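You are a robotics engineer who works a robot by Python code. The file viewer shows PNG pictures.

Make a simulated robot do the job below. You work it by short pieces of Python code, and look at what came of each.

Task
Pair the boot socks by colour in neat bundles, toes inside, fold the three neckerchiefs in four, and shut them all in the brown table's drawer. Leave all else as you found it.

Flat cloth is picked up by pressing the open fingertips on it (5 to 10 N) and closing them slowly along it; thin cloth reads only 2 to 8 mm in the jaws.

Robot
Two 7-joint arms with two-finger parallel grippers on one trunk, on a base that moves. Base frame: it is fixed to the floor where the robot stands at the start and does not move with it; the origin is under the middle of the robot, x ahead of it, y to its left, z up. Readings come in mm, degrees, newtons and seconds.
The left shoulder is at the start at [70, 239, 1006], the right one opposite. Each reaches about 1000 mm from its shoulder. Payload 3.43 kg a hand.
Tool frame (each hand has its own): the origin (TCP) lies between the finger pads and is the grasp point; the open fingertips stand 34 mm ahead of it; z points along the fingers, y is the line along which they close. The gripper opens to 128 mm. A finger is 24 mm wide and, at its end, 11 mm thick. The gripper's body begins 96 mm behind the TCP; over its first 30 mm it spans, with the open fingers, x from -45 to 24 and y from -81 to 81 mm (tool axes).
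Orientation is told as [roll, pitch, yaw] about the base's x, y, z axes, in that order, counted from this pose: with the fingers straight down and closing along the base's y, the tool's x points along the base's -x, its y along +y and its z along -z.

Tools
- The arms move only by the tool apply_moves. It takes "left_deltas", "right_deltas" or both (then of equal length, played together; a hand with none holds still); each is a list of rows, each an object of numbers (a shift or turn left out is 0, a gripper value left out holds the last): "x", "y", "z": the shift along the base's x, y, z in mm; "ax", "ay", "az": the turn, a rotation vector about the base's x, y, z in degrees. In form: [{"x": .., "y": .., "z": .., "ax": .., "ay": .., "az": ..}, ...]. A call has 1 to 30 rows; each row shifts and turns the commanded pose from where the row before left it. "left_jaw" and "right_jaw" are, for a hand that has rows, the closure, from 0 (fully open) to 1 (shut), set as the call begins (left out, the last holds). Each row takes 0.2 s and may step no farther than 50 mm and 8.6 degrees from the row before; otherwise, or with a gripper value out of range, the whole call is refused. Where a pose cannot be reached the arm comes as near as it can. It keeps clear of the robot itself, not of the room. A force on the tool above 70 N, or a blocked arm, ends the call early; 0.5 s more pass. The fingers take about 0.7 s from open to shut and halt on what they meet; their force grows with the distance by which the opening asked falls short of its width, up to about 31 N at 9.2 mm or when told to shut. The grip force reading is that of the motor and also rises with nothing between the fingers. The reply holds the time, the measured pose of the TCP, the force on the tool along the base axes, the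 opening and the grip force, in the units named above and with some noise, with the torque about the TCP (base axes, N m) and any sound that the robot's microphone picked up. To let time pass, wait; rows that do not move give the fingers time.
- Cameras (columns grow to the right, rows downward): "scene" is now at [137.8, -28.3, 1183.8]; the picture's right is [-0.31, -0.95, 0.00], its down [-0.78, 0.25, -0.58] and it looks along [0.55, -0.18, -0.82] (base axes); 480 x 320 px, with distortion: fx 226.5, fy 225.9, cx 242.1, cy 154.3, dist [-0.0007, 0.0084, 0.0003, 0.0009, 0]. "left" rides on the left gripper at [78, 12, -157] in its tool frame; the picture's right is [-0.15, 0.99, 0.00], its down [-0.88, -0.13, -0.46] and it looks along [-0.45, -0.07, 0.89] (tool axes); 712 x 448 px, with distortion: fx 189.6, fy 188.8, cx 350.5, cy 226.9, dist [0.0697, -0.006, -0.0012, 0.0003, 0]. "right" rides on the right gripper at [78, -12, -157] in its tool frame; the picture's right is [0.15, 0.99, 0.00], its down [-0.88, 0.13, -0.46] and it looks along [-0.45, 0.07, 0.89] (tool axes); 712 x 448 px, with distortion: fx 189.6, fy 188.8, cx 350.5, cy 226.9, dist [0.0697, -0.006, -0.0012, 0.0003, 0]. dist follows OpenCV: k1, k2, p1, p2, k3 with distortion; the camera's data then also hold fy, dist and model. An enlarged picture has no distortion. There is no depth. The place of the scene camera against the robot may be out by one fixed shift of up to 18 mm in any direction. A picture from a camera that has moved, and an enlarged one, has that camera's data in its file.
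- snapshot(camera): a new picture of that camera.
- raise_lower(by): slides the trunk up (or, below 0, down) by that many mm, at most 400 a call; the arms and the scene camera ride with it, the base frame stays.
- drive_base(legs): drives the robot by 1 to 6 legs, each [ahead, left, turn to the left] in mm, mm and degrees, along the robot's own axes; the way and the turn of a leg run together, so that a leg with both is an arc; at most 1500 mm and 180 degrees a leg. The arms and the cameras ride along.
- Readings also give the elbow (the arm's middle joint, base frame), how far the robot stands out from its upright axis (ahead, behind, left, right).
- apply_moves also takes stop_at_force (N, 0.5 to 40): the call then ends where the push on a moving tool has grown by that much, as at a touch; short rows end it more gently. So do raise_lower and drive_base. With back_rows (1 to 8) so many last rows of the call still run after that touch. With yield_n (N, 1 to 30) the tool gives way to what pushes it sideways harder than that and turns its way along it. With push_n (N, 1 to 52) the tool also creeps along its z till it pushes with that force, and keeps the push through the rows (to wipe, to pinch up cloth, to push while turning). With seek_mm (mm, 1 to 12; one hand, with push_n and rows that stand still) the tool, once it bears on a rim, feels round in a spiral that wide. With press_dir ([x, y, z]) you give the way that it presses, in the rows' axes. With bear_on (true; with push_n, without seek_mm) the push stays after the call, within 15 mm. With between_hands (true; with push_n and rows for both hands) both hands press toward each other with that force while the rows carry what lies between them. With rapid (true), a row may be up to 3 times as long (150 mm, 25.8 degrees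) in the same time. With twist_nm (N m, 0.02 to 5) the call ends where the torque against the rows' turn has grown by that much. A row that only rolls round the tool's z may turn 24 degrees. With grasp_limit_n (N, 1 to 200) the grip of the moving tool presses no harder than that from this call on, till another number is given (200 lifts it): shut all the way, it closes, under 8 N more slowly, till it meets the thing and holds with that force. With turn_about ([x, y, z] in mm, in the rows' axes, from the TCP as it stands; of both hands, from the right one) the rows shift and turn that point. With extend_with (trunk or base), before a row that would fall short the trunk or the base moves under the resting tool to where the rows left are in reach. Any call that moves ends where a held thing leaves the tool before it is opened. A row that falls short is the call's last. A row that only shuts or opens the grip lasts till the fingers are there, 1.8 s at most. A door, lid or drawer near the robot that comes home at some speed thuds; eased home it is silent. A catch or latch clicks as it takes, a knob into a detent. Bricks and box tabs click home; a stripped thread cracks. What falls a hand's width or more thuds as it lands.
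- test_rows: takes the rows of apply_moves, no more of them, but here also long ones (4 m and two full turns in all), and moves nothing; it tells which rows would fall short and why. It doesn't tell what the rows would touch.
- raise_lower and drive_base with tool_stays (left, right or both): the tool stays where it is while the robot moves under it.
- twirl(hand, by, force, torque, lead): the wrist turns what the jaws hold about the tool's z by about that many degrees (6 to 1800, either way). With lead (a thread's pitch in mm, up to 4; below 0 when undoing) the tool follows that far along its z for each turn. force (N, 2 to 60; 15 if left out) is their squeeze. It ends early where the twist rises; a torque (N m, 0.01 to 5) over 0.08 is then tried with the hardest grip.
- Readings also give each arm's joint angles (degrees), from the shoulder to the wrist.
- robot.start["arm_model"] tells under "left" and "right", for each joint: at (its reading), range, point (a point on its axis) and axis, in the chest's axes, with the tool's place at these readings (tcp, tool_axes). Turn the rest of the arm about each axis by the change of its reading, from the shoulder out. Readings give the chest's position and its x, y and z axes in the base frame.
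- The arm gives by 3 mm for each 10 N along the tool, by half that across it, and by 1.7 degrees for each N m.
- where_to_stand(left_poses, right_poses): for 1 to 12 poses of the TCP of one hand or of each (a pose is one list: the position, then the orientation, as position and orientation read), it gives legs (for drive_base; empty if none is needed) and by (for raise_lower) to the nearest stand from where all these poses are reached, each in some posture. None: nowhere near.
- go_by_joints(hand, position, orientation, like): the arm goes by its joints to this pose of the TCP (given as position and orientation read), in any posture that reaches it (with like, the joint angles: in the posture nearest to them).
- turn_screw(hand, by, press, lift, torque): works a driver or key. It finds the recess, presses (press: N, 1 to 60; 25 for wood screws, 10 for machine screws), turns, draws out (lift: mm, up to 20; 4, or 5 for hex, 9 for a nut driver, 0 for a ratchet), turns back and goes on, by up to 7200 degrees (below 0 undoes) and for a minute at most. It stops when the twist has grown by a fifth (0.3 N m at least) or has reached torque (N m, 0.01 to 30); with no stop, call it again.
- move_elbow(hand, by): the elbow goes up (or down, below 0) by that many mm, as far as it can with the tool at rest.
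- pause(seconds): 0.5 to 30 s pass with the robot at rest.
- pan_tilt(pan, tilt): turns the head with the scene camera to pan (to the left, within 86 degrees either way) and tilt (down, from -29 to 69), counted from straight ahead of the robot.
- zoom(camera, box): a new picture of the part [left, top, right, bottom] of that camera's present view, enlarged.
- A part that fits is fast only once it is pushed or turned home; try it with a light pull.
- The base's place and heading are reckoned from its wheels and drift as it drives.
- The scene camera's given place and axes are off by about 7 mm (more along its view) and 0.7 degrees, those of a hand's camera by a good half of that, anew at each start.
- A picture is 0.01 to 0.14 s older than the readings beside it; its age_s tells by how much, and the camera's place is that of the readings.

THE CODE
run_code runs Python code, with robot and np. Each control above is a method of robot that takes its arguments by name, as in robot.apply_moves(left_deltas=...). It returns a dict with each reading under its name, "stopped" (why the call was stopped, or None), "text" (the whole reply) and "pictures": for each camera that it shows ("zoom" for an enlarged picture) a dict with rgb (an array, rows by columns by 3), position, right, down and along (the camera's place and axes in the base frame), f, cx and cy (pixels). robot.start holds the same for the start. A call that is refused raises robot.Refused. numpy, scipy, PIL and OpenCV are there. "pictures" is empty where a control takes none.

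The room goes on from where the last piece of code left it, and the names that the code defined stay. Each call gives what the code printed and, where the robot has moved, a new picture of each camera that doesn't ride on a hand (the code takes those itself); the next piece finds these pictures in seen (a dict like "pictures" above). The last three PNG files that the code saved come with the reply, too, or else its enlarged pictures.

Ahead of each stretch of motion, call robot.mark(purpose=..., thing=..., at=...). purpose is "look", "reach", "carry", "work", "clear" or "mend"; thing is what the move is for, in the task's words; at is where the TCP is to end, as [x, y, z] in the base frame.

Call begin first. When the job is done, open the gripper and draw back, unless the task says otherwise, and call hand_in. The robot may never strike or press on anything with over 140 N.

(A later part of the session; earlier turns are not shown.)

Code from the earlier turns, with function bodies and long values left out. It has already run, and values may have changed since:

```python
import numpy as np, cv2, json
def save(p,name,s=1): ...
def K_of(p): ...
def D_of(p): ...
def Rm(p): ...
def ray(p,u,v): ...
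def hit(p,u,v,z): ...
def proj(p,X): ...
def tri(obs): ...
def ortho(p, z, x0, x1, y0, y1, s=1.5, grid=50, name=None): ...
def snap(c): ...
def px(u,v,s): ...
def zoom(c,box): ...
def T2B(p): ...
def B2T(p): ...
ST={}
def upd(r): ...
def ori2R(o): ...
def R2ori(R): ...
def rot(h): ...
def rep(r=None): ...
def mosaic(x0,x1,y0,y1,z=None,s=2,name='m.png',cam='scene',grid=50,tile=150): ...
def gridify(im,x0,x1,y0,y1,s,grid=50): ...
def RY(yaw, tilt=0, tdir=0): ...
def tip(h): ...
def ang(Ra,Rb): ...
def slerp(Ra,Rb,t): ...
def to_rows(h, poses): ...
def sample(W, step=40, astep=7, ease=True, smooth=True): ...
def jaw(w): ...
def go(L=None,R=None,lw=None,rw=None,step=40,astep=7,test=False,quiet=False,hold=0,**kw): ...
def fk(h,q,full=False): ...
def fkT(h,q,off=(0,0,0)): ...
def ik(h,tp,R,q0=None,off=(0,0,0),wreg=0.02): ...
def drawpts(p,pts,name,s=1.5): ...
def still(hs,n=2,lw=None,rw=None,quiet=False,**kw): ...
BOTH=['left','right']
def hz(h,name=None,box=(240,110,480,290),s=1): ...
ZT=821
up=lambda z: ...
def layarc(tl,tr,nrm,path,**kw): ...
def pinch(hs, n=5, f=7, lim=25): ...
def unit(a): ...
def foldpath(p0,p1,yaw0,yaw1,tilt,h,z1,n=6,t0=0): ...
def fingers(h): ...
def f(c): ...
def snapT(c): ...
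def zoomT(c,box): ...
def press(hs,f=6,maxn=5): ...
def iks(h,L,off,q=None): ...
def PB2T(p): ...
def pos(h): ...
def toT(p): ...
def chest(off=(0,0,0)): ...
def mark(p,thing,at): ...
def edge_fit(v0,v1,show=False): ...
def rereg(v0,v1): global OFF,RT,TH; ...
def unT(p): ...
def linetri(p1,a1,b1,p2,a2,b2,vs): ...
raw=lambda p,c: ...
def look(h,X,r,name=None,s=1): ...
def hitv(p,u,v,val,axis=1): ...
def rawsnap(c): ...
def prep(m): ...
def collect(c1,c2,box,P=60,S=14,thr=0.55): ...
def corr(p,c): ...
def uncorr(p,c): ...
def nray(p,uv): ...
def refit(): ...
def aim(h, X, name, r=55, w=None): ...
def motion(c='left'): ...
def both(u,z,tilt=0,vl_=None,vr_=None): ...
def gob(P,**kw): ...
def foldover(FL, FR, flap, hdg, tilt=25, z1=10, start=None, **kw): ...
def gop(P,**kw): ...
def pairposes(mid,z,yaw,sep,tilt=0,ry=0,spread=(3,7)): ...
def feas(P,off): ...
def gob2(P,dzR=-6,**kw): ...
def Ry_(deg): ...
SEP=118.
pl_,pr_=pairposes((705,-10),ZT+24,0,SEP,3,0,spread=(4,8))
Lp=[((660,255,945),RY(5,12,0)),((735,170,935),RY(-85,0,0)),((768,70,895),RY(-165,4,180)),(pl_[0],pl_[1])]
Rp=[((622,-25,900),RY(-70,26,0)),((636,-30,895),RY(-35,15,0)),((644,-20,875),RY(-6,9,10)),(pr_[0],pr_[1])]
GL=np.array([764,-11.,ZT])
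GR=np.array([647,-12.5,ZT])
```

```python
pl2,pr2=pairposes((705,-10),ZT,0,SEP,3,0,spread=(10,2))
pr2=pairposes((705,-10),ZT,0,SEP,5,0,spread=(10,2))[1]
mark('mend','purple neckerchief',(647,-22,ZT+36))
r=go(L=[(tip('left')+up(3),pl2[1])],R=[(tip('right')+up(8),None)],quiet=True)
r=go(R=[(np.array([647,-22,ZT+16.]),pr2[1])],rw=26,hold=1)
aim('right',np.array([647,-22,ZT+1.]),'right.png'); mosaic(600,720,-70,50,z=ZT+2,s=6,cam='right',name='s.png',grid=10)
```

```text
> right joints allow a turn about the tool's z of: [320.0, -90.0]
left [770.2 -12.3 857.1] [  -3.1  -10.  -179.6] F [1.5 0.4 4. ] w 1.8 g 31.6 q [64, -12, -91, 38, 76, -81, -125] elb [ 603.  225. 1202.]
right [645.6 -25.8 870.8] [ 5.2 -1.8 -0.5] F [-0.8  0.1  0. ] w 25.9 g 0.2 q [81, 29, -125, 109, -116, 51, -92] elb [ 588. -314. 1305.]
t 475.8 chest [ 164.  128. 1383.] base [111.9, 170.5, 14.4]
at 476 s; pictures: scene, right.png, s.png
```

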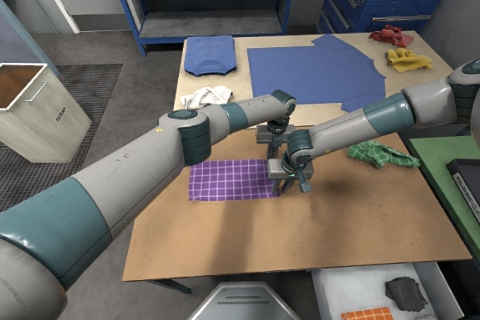

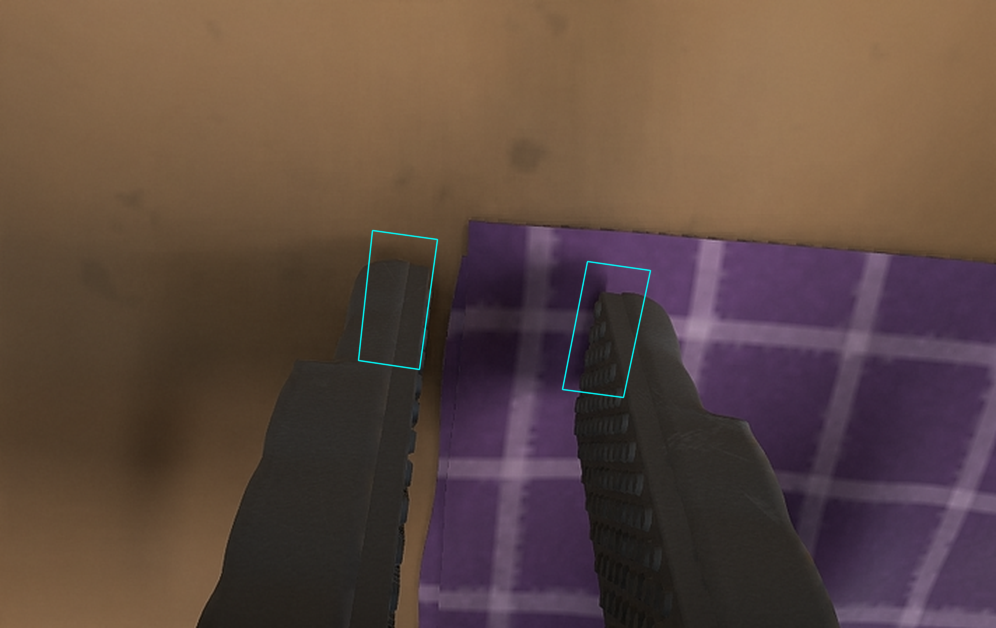

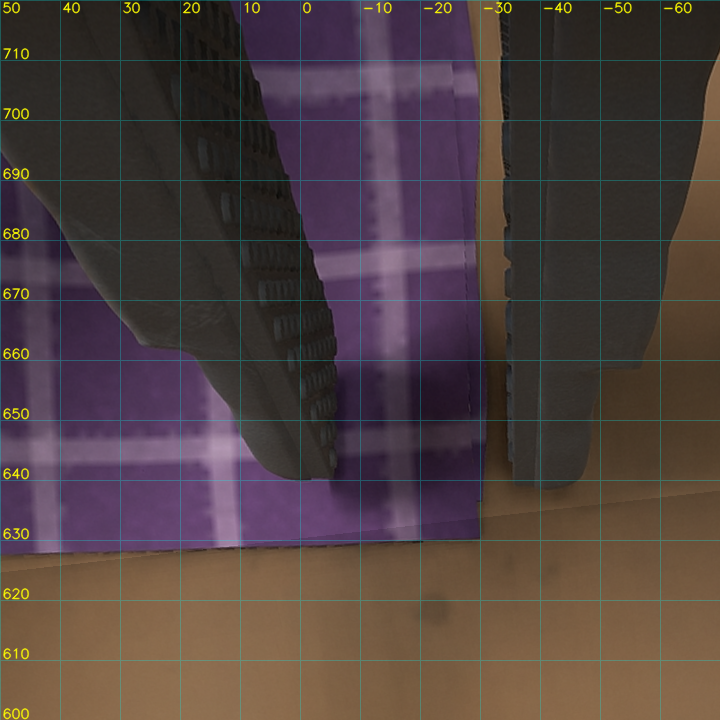

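```python
GR=np.array([651,-20.5,ZT])
r=go(R=[(GR+up(5),pr2[1])],push_n=6,hold=2,quiet=True)
press(['right'])
r=still(['right'],5,rw=0,push_n=7,grasp_limit_n=31)
for h in BOTH: print(tip(h).round(1))
hz('left','left.png'); hz('right','right.png')
```

```text
touch [([651.8, -19.4, 823.0], 7.2)]
  > right joints allow a turn about the tool's z of: [320.0, -90.0]
left [769.9 -12.3 857.1] [  -3.1  -10.  -179.6] F [ 1.  -0.1  4.4] w 1.8 g 30.8 q [64, -12, -91, 38, 76, -81, -126] elb [ 603.  225. 1202.]
right [651.6 -21.8 860. ] [ 4.9 -2.2  0. ] F [ 0.9 -0.5  8.5] w 3.2 g 30.8 q [80, 28, -125, 106, -116, 51, -93] elb [ 590. -307. 1297.]
t 478.1 chest [ 164.  128. 1383.] base [111.9, 170.5, 14.4]
[764.  -10.5 823.7]
[652.9 -18.8 826.1]
at 478 s; pictures: scene, left.png, right.png
```

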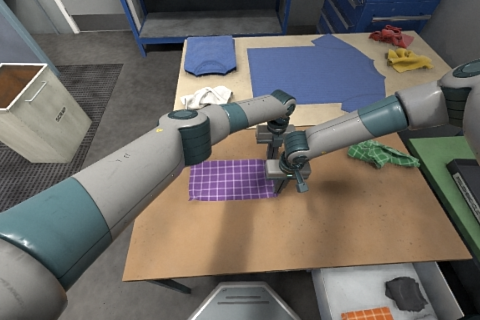

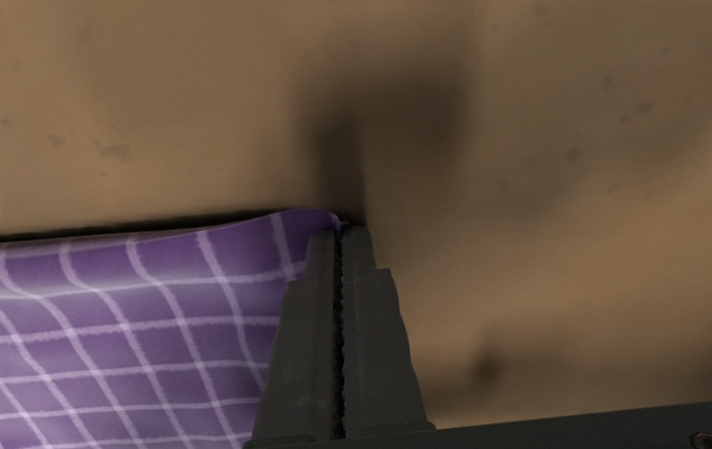

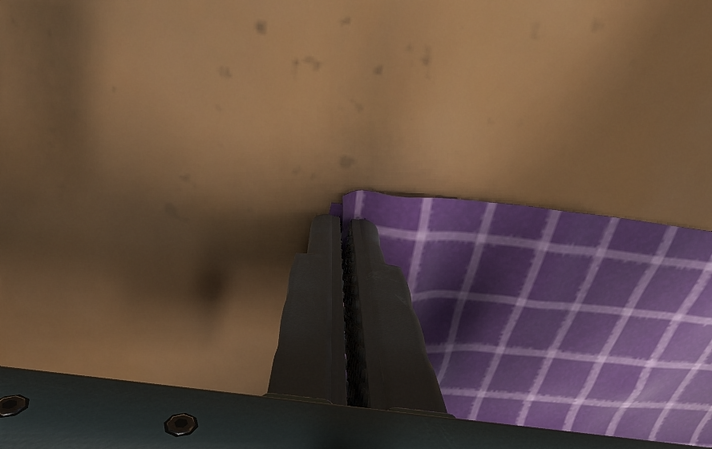

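```python
SEP=111.5
def pp2(mid,z,yaw,sep,tilt=0,ry=0,spread=(8,5)): return pairposes(mid,z,yaw,sep,tilt,ry,spread=spread)
def gop2(P,**kw):
    E=[pp2(*p) for p in P]; return go(L=[e[0] for e in E],R=[e[1] for e in E],**kw)
mark('carry','purple neckerchief',(708,-5,ZT+100))
r=gop2([((708,-8),ZT+65,2,SEP,0,0)],step=22)
hz('left','left.png'); hz('right','right.png'); look('scene',np.array([680,0,ZT+35.]),90,'s.png',2)
```

```text
> left joints allow a turn about the tool's z of: [50.0, -300.0]
  > right joints allow a turn about the tool's z of: [300.0, -90.0]
left [767.6  -6.3 918.6] [  -0.3   -8.6 -178.1] F [ 0.8 -0.5 -0.4] w 1.8 g 30.8 q [67, -4, -88, 56, 76, -84, -114] elb [ 629.  283. 1221.]
right [647.8 -11.8 917. ] [ 0.  -4.9  2.1] F [-0.4 -0.1 -0.4] w 1.8 g 30.5 q [86, 26, -124, 114, -116, 60, -87] elb [ 603. -294. 1335.]
t 479.5 chest [ 165.  128. 1383.] base [111.9, 170.4, 14.4]
at 480 s; pictures: scene, left.png, right.png, s.png
```

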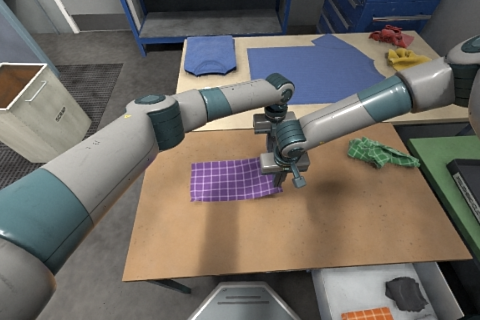

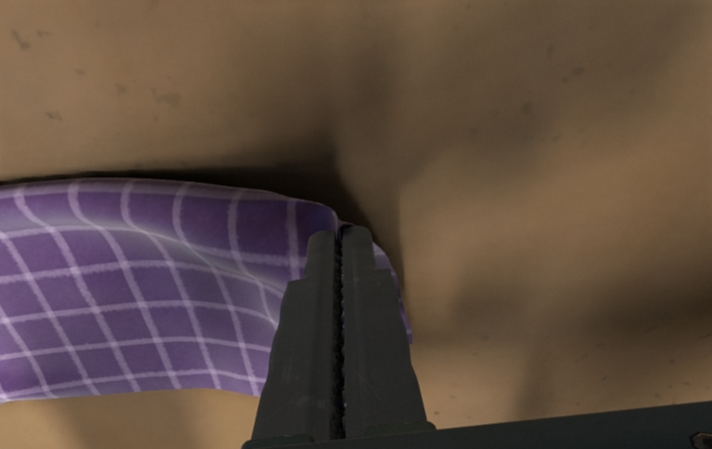

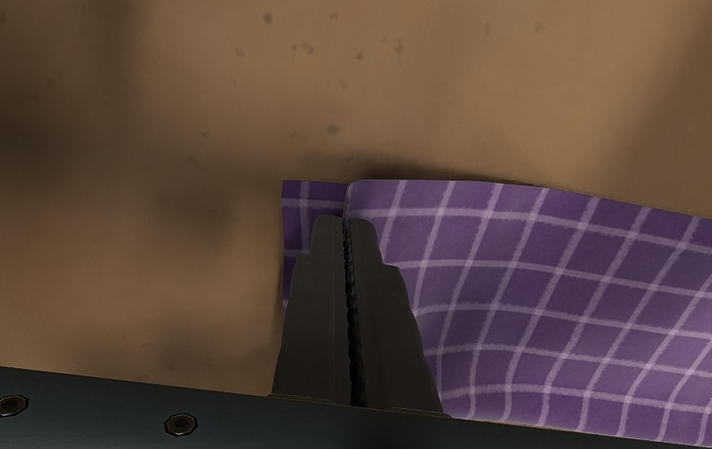

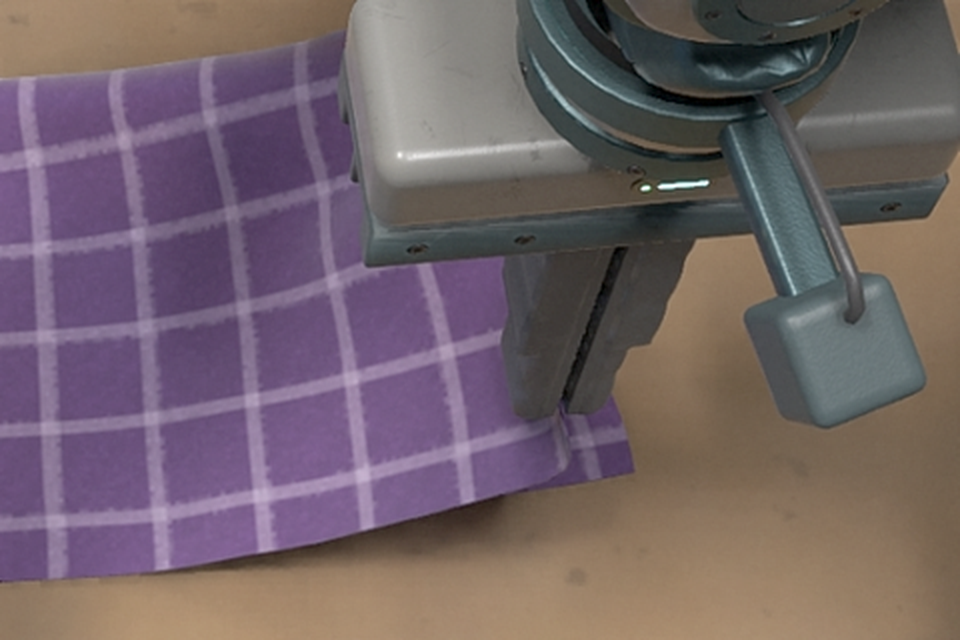

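```python
mosaic(600,720,-70,50,z=ZT+1,s=6,cam='right',name='right.png',grid=10)
mosaic(600,720,-70,50,z=ZT+1,s=6,cam='scene',name='s.png',grid=10)
```

```text
at 480 s; pictures: right.png, s.png
```

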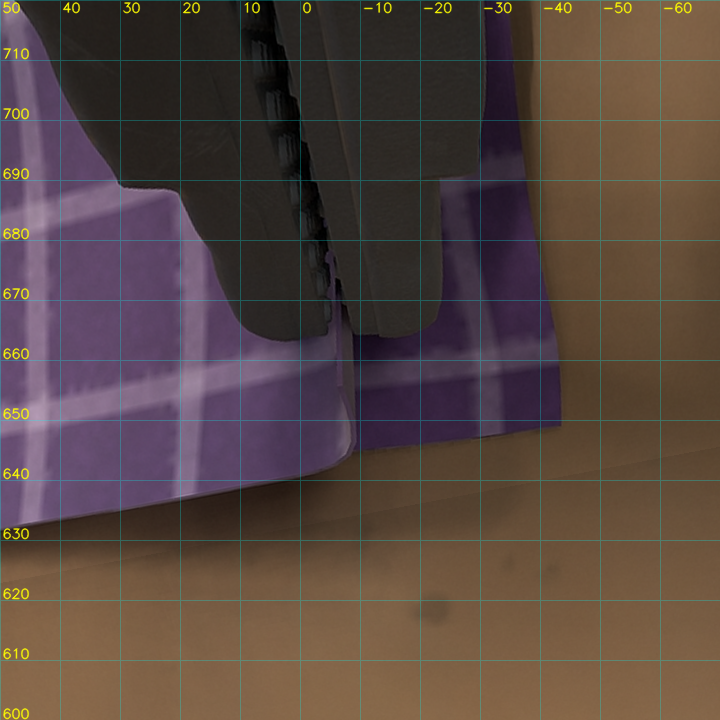

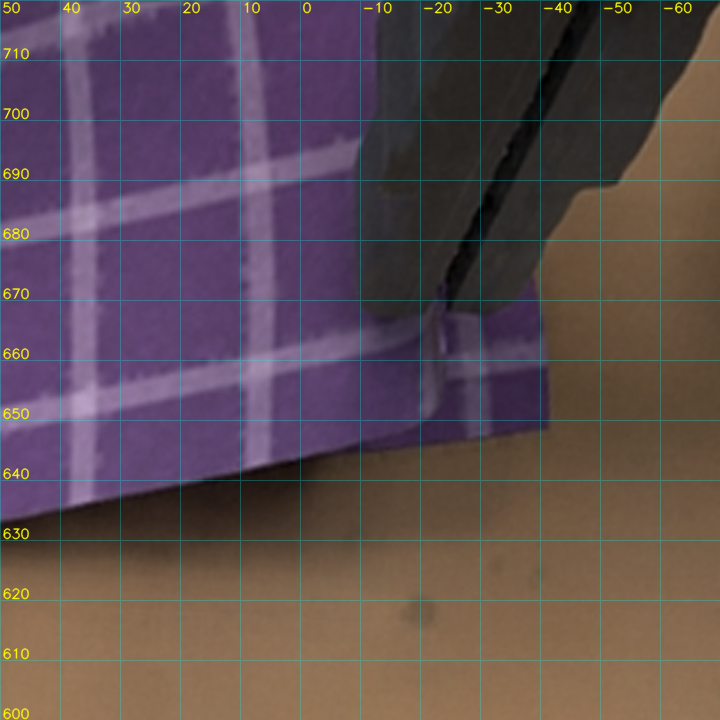

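```python
RLp=pp2((705,-10),ZT,0,SEP,3,0,spread=(11,1))[0][1]; RRp=pp2((705,-10),ZT,0,SEP,2.5,0,spread=(11,1))[1][1]
mark('mend','purple neckerchief',(658,-27,ZT+36))
r=go(L=[(np.array([766,-15,ZT+5.]),RLp)],R=[(np.array([657,-23,ZT+9.]),pp2((705,-10),ZT,0,SEP,8,0,spread=(11,1))[1][1])],step=20,quiet=True)
still(['right'],2,rw=26,quiet=True)
r=go(R=[(np.array([658,-28,ZT+20.]),RRp)],hold=1)
aim('right',np.array([658,-28,ZT+1.]),'right.png'); mosaic(600,720,-70,50,z=ZT+2,s=6,cam='right',name='s.png',grid=10)
```

```text
> right joints allow a turn about the tool's z of: [320.0, -80.0]
left [772.3 -17.4 859.1] [  -3.   -10.5 -179.3] F [ 0.7 -0.1 -0.2] w 1.8 g 30.8 q [64, -14, -89, 35, 76, -82, -127] elb [ 600.  216. 1202.]
right [657.4 -30.3 875.1] [ 2.2 -1.  -0.1] F [-1.1 -0.7 -0.2] w 25.6 g 0.0 q [82, 27, -125, 107, -112, 54, -94] elb [ 595. -304. 1312.]
t 483.6 chest [ 165.  127. 1383.] base [111.9, 170.5, 14.4]
at 484 s; pictures: scene, right.png, s.png
```

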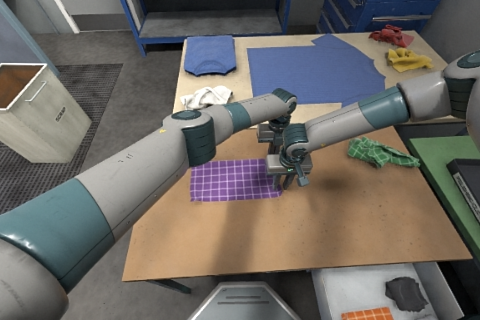

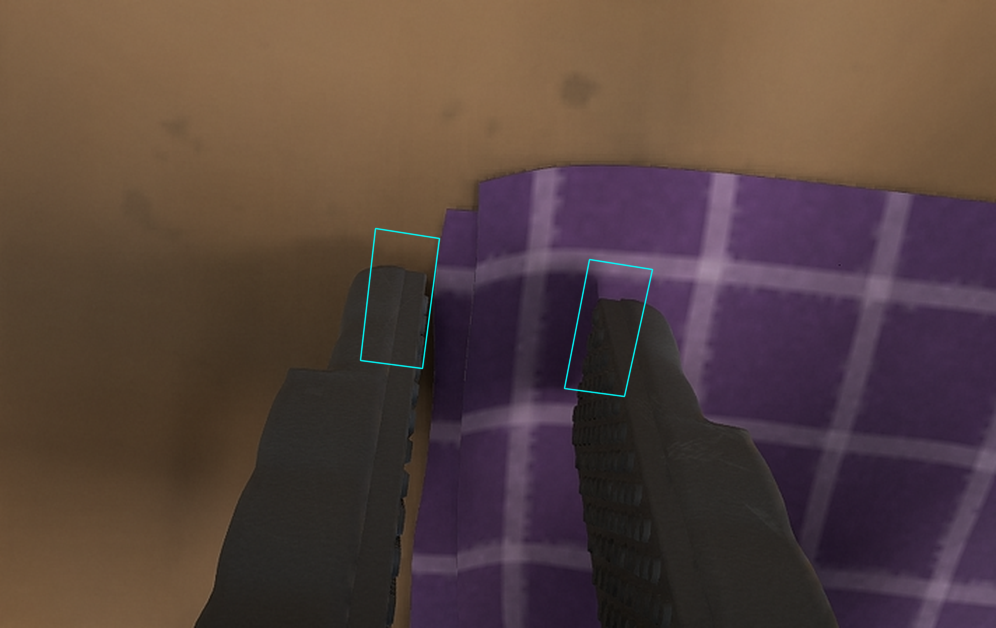

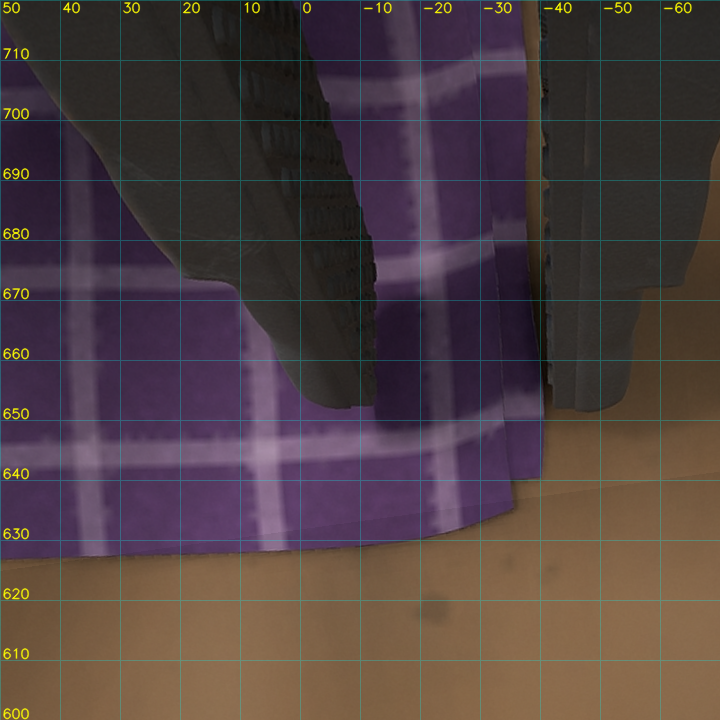

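```python
GR=np.array([654,-28,ZT])
r=go(R=[(GR+up(4),RRp)],rw=30,push_n=8,hold=3,quiet=True)
press(['right'],8)
print(tip('right').round(1),ST['right_force'],ST['right_moment'])
hz('right','right.png',box=(290,160,430,260))
```

```text
touch [([654.8, -27.0, 821.9], 8.6)]
[654.8 -27.  821.9] [0.4, -1.6, 8.5] [0.16, 0.0, 0.02]
at 485 s; pictures: scene, right.png
```

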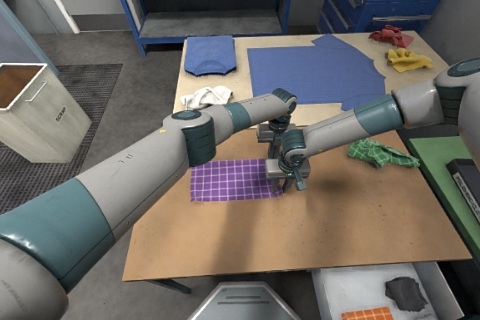

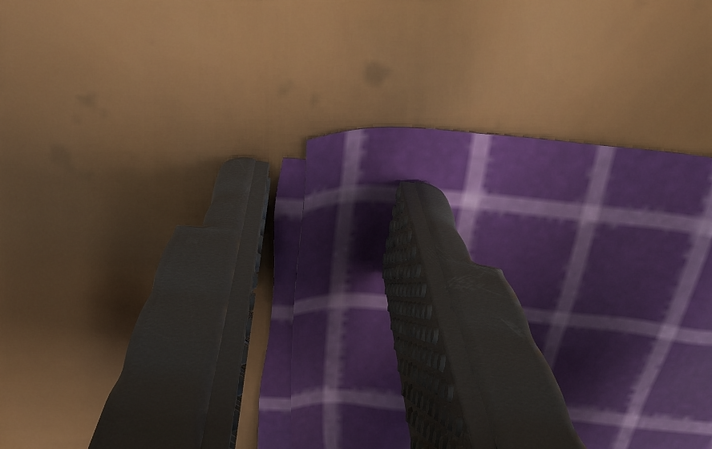

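```python
r=still(['right'],5,rw=0,push_n=8,grasp_limit_n=31)
print(tip('right').round(1))
hz('right','right.png',box=(290,160,430,260))
```

```text
> right joints allow a turn about the tool's z of: [320.0, -80.0]
left [772.  -16.8 859.2] [  -2.9  -10.5 -179.3] F [-0.3  0.1  0.4] w 1.8 g 31.0 q [64, -14, -89, 35, 76, -82, -127] elb [ 600.  215. 1202.]
right [654.4 -27.9 856.5] [ 2.7 -1.   0. ] F [ 0.6 -0.3  6.9] w 1.8 g 30.5 q [80, 27, -125, 105, -114, 52, -94] elb [ 594. -302. 1297.]
t 485.9 chest [ 164.  128. 1383.] base [111.9, 170.5, 14.4]
[655.  -26.3 822.5]
at 486 s; pictures: scene, right.png
```

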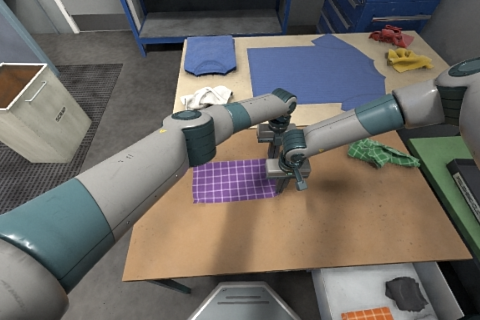

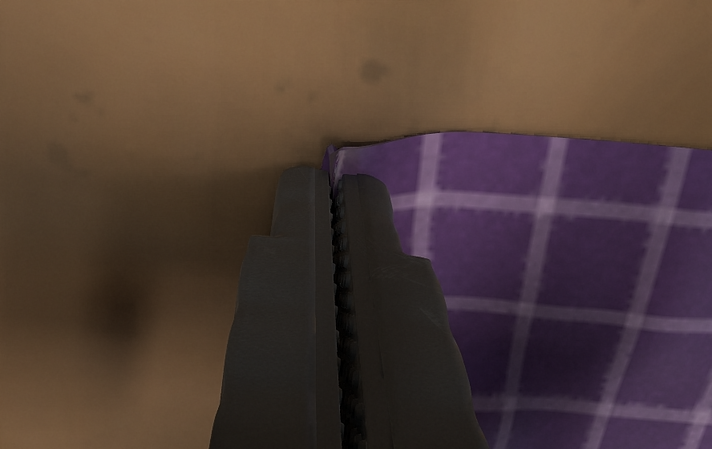

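```python
SEP=111.5
def pp2(mid,z,yaw,sep,tilt=0,ry=0,spread=(8,5)): return pairposes(mid,z,yaw,sep,tilt,ry,spread=spread)
PL=[((708,-10),ZT+85,3,SEP,0,0),((690,15),1020,10,SEP,6,0),((610,0),1125,35,SEP,24,-8),((500,-46),1148,55,SEP,38,-16)]
t=gop2(PL,test=True)
mark('carry','purple neckerchief',(500,-46,1175))
r=gop2(PL[:1],step=25)
hz('left','left.png'); hz('right','right.png'); look('scene',np.array([680,0,ZT+45.]),90,'s.png',2)
```

```text
14 rows: every row is in reach
  > left joints allow a turn about the tool's z of: [60.0, -290.0]
  > right joints allow a turn about the tool's z of: [300.0, -90.0]
left [768.2  -5.8 939.7] [ 1.000e-01 -8.100e+00 -1.772e+02] F [-1.6 -1.   0.4] w 1.8 g 31.5 q [69, -3, -88, 60, 78, -85, -112] elb [ 636.  291. 1231.]
right [649.  -13.7 937. ] [-0.1 -5.   3. ] F [ 0.9 -0.4  0. ] w 1.8 g 31.2 q [88, 27, -123, 116, -115, 61, -88] elb [ 602. -300. 1349.]
t 487.4 chest [ 165.  129. 1382.] base [111.9, 170.5, 14.4]
at 487 s; pictures: scene, left.png, right.png, s.png
```

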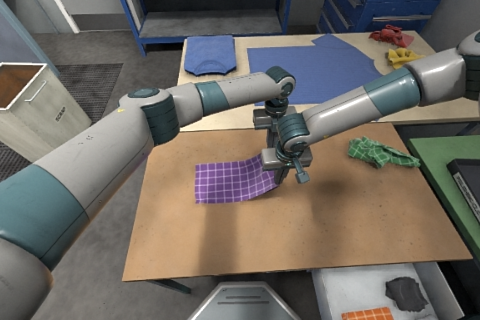

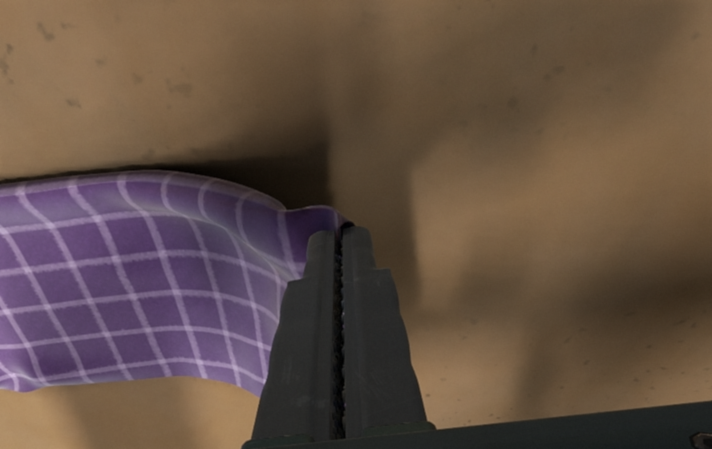

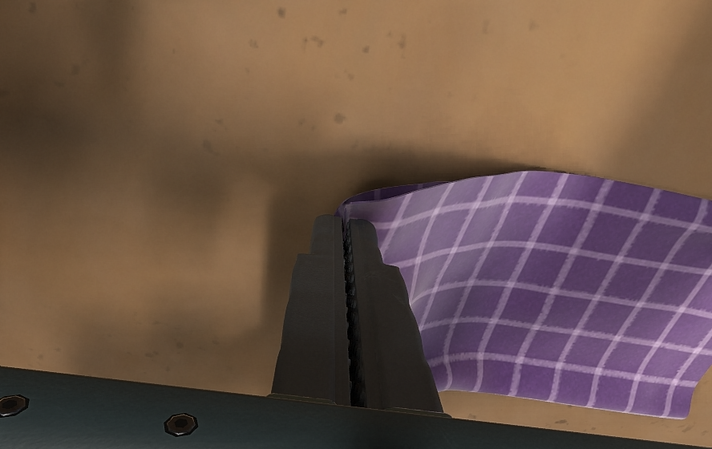

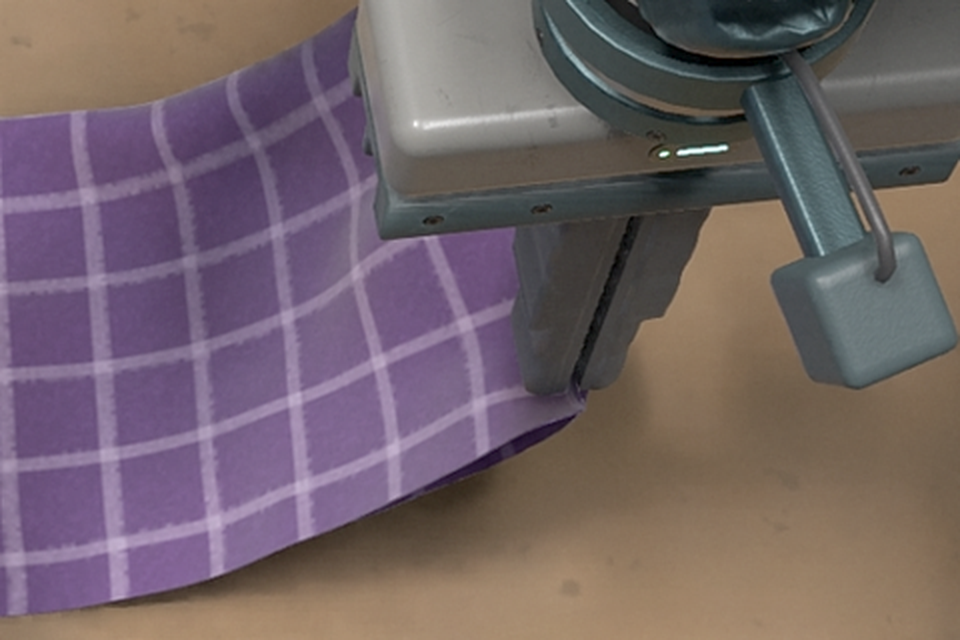

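```python
SEP=109.
PL=[((692,15),1020,10,SEP,6,0),((615,5),1125,33,SEP,22,-8),((500,-46),1150,55,SEP,38,-16)]
r=gop2(PL,step=28,astep=6,hold=2)
X=(tip('left')+tip('right'))/2-up(170)
look('scene',X,200,'s.png',2); look('left',X-up(100),130,'left.png',1.2); look('right',X-up(100),130,'right.png',1.2)
```

```text
> left joints allow a turn about the tool's z of: [150.0, -230.0]
  > right joints allow a turn about the tool's z of: [350.0, -10.0]
left [ 551.   -10.5 1177.6] [ -38.2   -6.2 -120.1] F [0.2 0.  0.2] w 1.8 g 31.4 q [91, -5, -94, 84, 128, -99, -29] elb [ 660.  275. 1390.]
right [ 483.7 -105.7 1177.4] [38.   5.9 39.4] F [-0.9 -0.3 -1.4] w 1.8 g 30.5 q [102, 63, -108, 132, -53, 71, -162] elb [ 420. -490. 1420.]
t 491.4 chest [ 164.  127. 1383.] base [111.9, 170.5, 14.4]
at 492 s; pictures: scene, s.png, left.png, right.png
```

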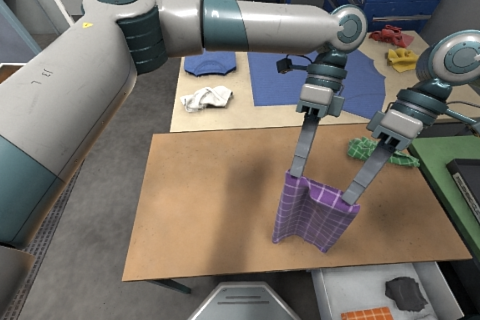

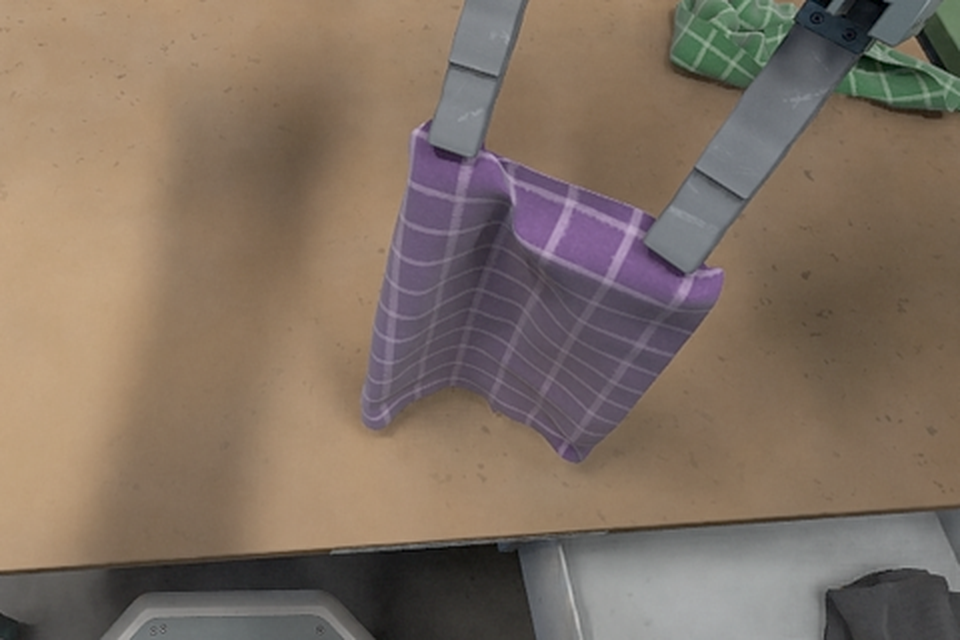

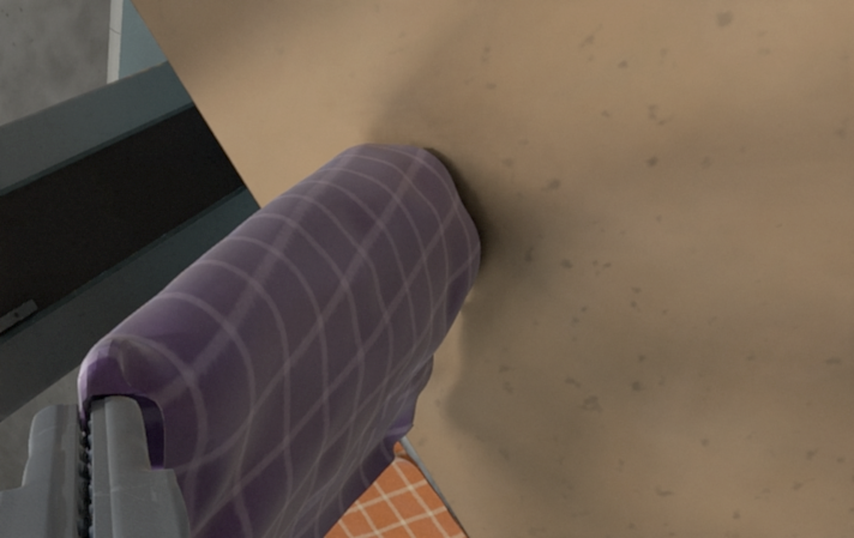

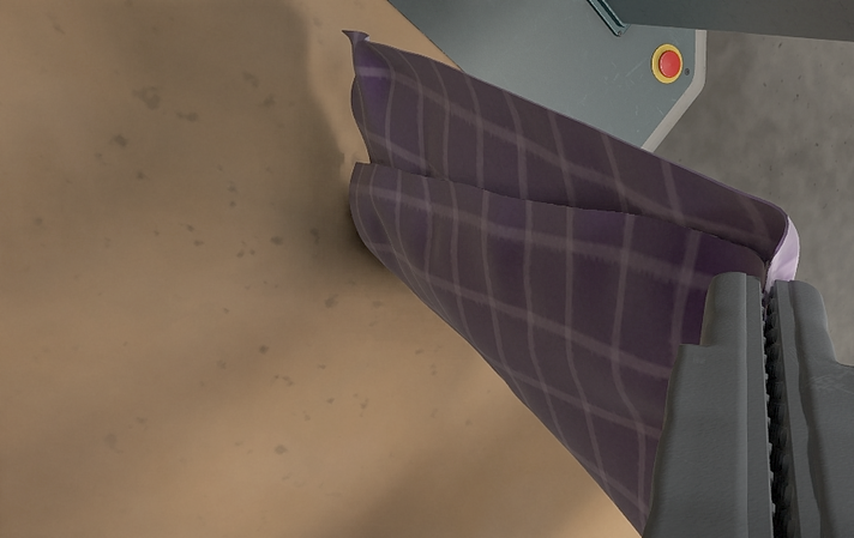

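```python
X=(tip('left')+tip('right'))/2
look('scene',X-up(10),60,'s.png',2.2); hz('left','left.png',box=(270,160,470,300)); hz('right','right.png',box=(250,160,450,300))
for h in BOTH: print(tip(h).round(1),ST[h+'_force'])
```

```text
[ 531.4   -2.4 1151. ] [0.2, 0.1, 0.2]
[ 468.2  -91.3 1150.7] [-0.8, -0.6, -1.4]
at 493 s; pictures: s.png, left.png, right.png
```

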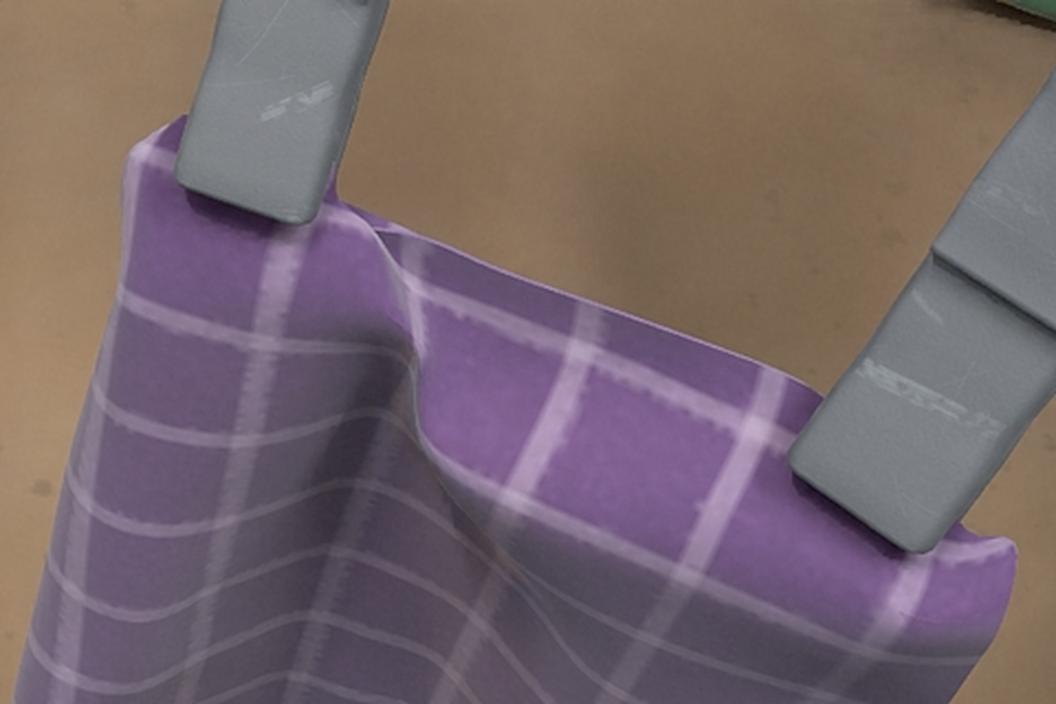

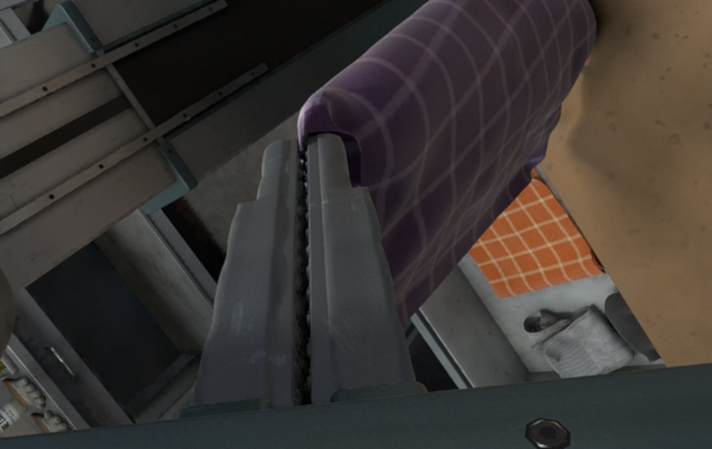

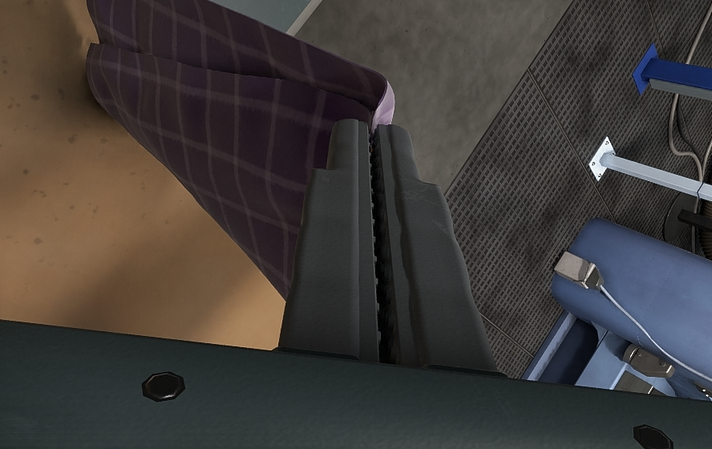

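```python
SEP=119.
def pp2(mid,z,yaw,sep,tilt=0,ry=0,spread=(3,0.5)): return pairposes(mid,z,yaw,sep,tilt,ry,spread=spread)
PL=[((500,-46),1150,55,SEP,34,-12)]
t=gop2(PL,test=True)
if 'every row' in str(t):
    r=gop2(PL,step=3,astep=2,hold=3)
    X=(tip('left')+tip('right'))/2-up(170)
    look('scene',X,200,'s.png',2); look('left',X-up(100),130,'left.png',1.2); look('right',X-up(100),130,'right.png',1.2)
```

```text
2 rows: every row is in reach
  > left joints allow a turn about the tool's z of: [150.0, -170.0]
  > right joints allow a turn about the tool's z of: [350.0, -10.0]
left [ 551.1   -7.3 1177.3] [ -34.1   -2.4 -123.3] F [-0.3 -0.5  1.5] w 1.8 g 30.9 q [94, -6, -96, 87, 125, -98, -28] elb [ 658.  269. 1408.]
right [ 481.6 -105.1 1178.2] [33.5  6.3 44.7] F [-0.2  0.8 -0.9] w 1.8 g 30.7 q [104, 60, -108, 133, -55, 74, -161] elb [ 438. -479. 1429.]
t 494.6 chest [ 164.  127. 1382.] base [111.9, 170.5, 14.4]
at 495 s; pictures: scene, s.png, left.png, right.png
```

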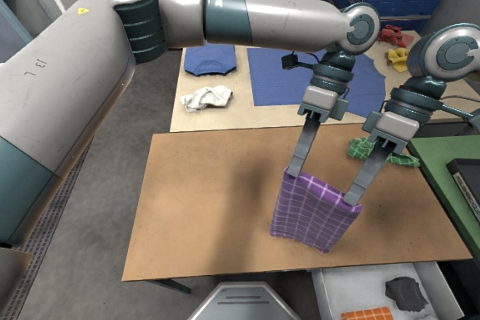

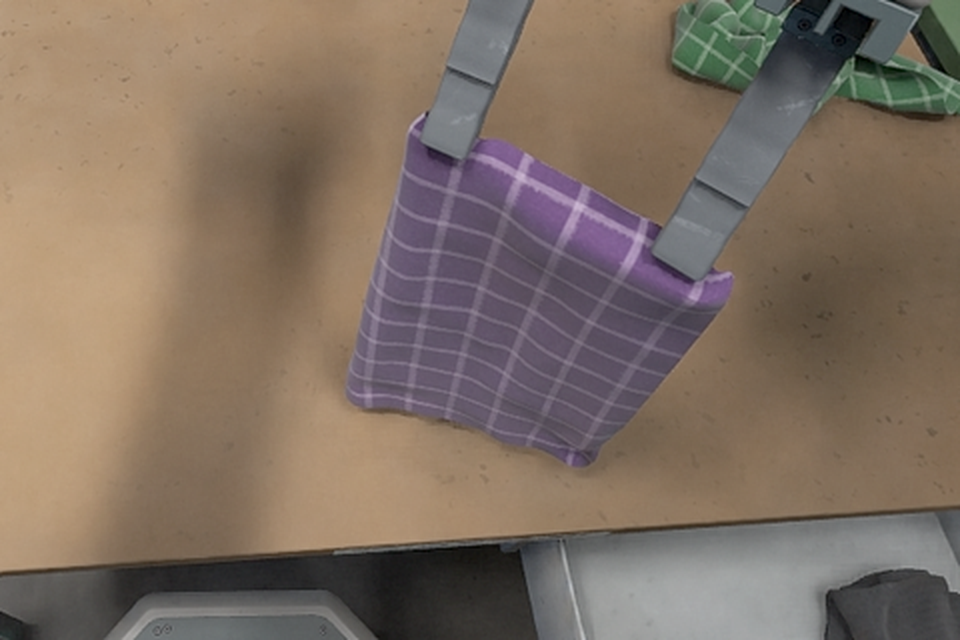

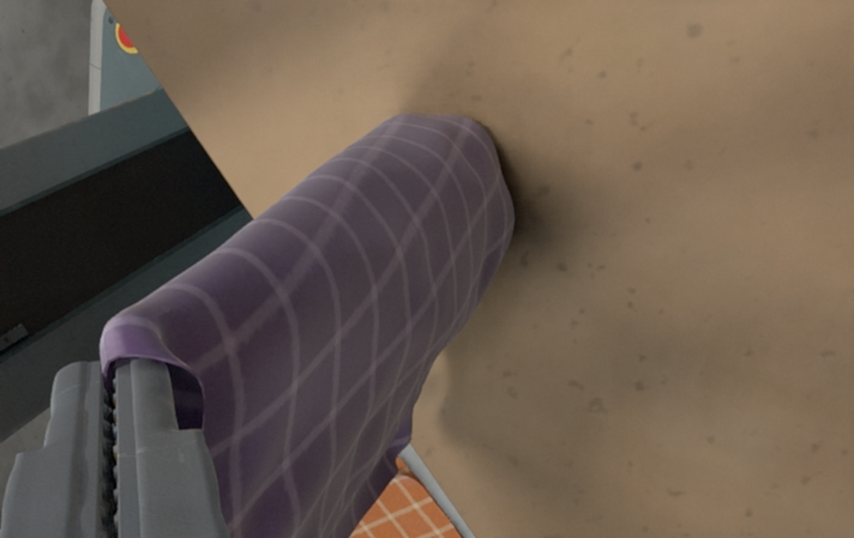

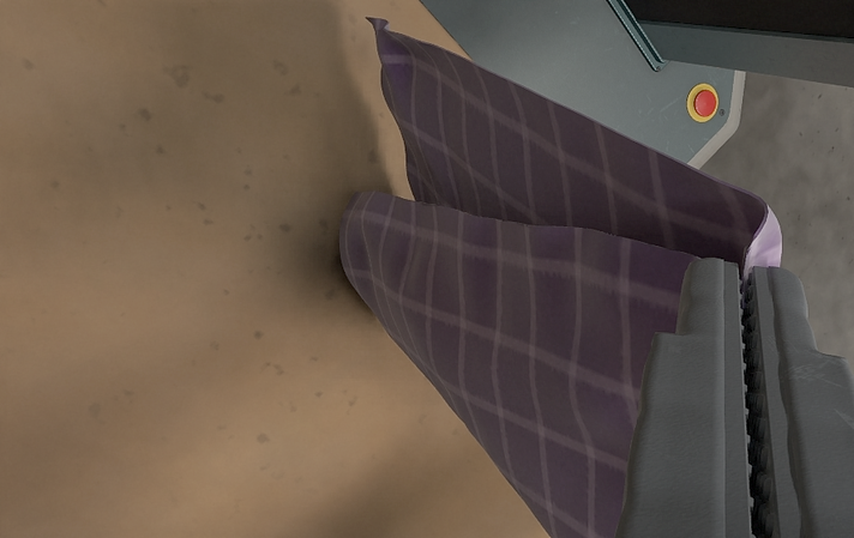

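```python
X=np.array([490,-35,845.])
ps=look('scene',X,100,'s.png',2); pl=look('left',X,100,'left.png',1.4); pr=look('right',X,100,'right.png',1.4)
```

```text
at 496 s; pictures: s.png, left.png, right.png
```

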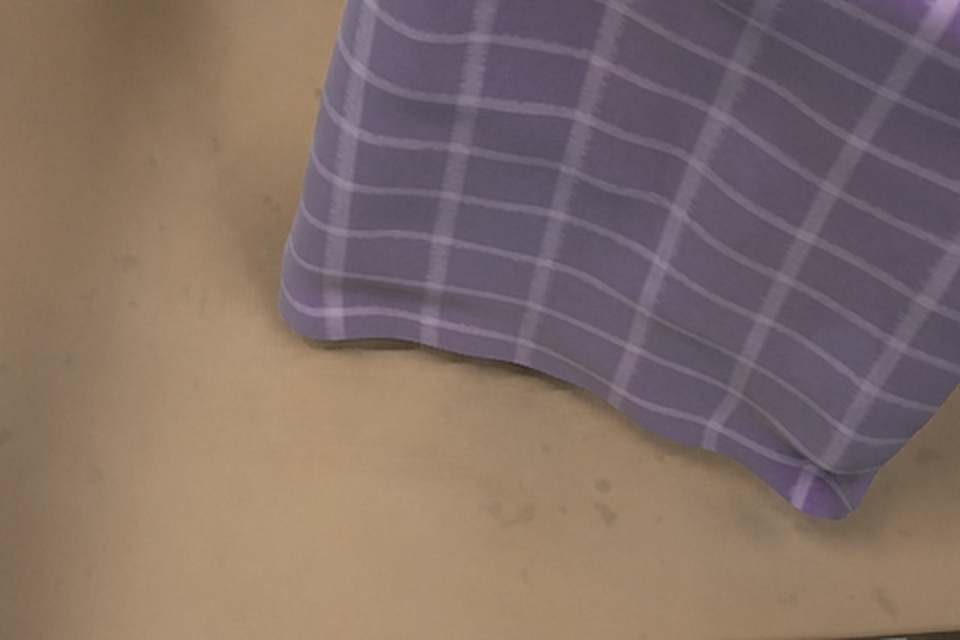

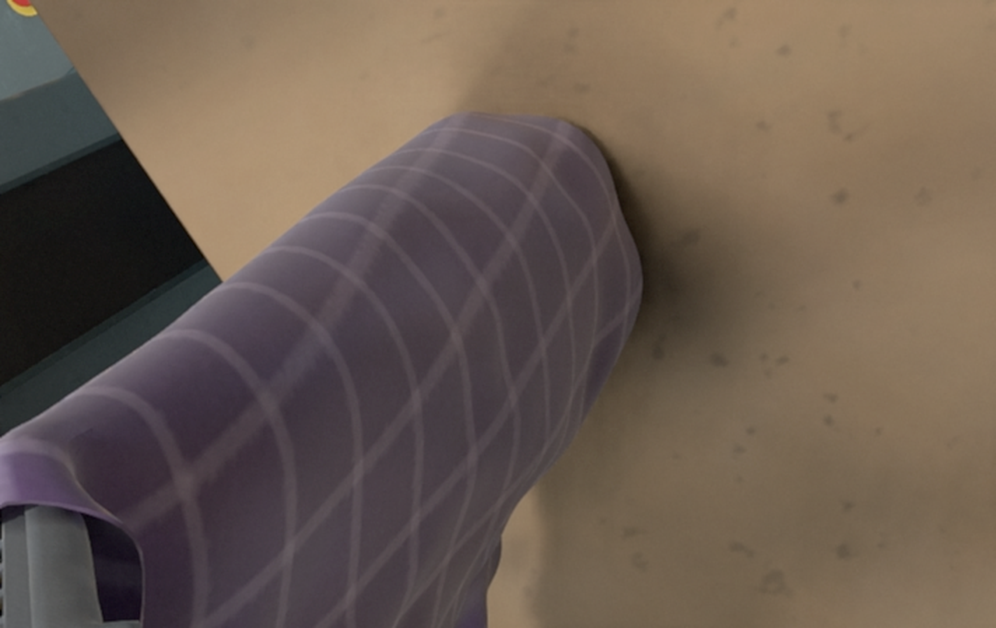

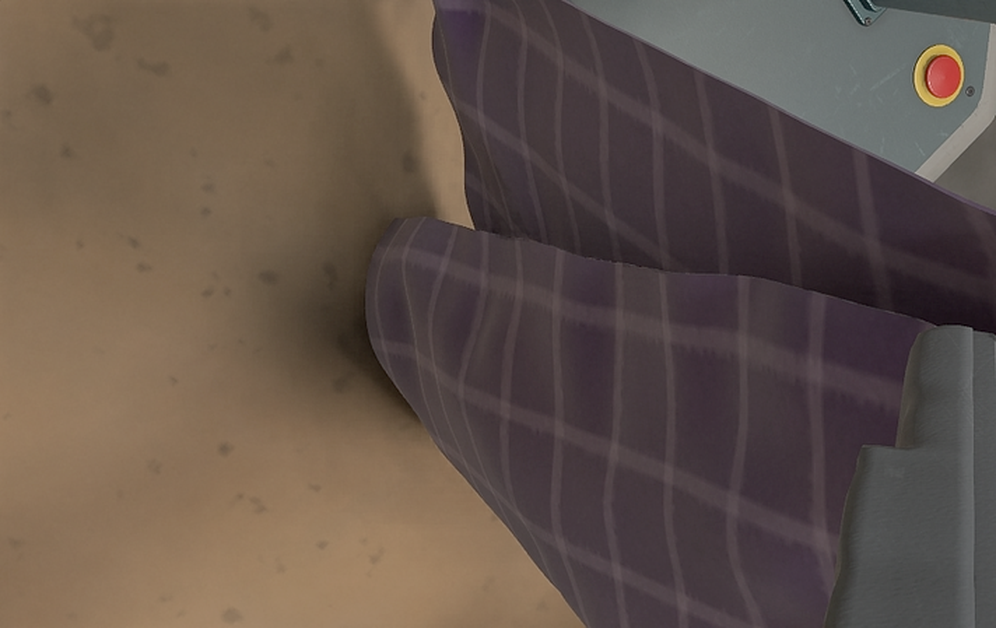

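```python
SEP=116.
P1=[((600,110),1168,24,SEP,18,-4),((660,270),1165,0,SEP,0,0)]
P2=[((660,240),1138,0,SEP,0,0),((660,180),1108,0,SEP,0,0),((660,115),1040,0,SEP,4,0),((660,60),965,0,SEP,8,0)]
P3=[((660,5),890,0,SEP,14,0),((660,-38),ZT+14,0,SEP,20,0)]
t=gop2(P1+P2+P3,test=True,step=60,astep=12)
if 'every row' in str(t):
    mark('mend','purple neckerchief',(660,60,1000))
    r=gop2(P1,step=26,astep=6,hold=3)
    X=(tip('left')+tip('right'))/2-up(200)
    look('scene',X,200,'s.png',2); look('left',X-up(80),130,'left.png',1.2); look('right',X-up(80),130,'right.png',1.2)
```

```text
16 rows: left hand would fall short: row 16 (row 16: joint 2 at its end (1 is at the shoulder); short by 7.0 mm and 1.0 degrees; the last pose is in reach with the trunk moved by -150.0 mm; with extend_with the robot looks for a place from which the rows are in reach)
at 496 s; pictures: scene
```

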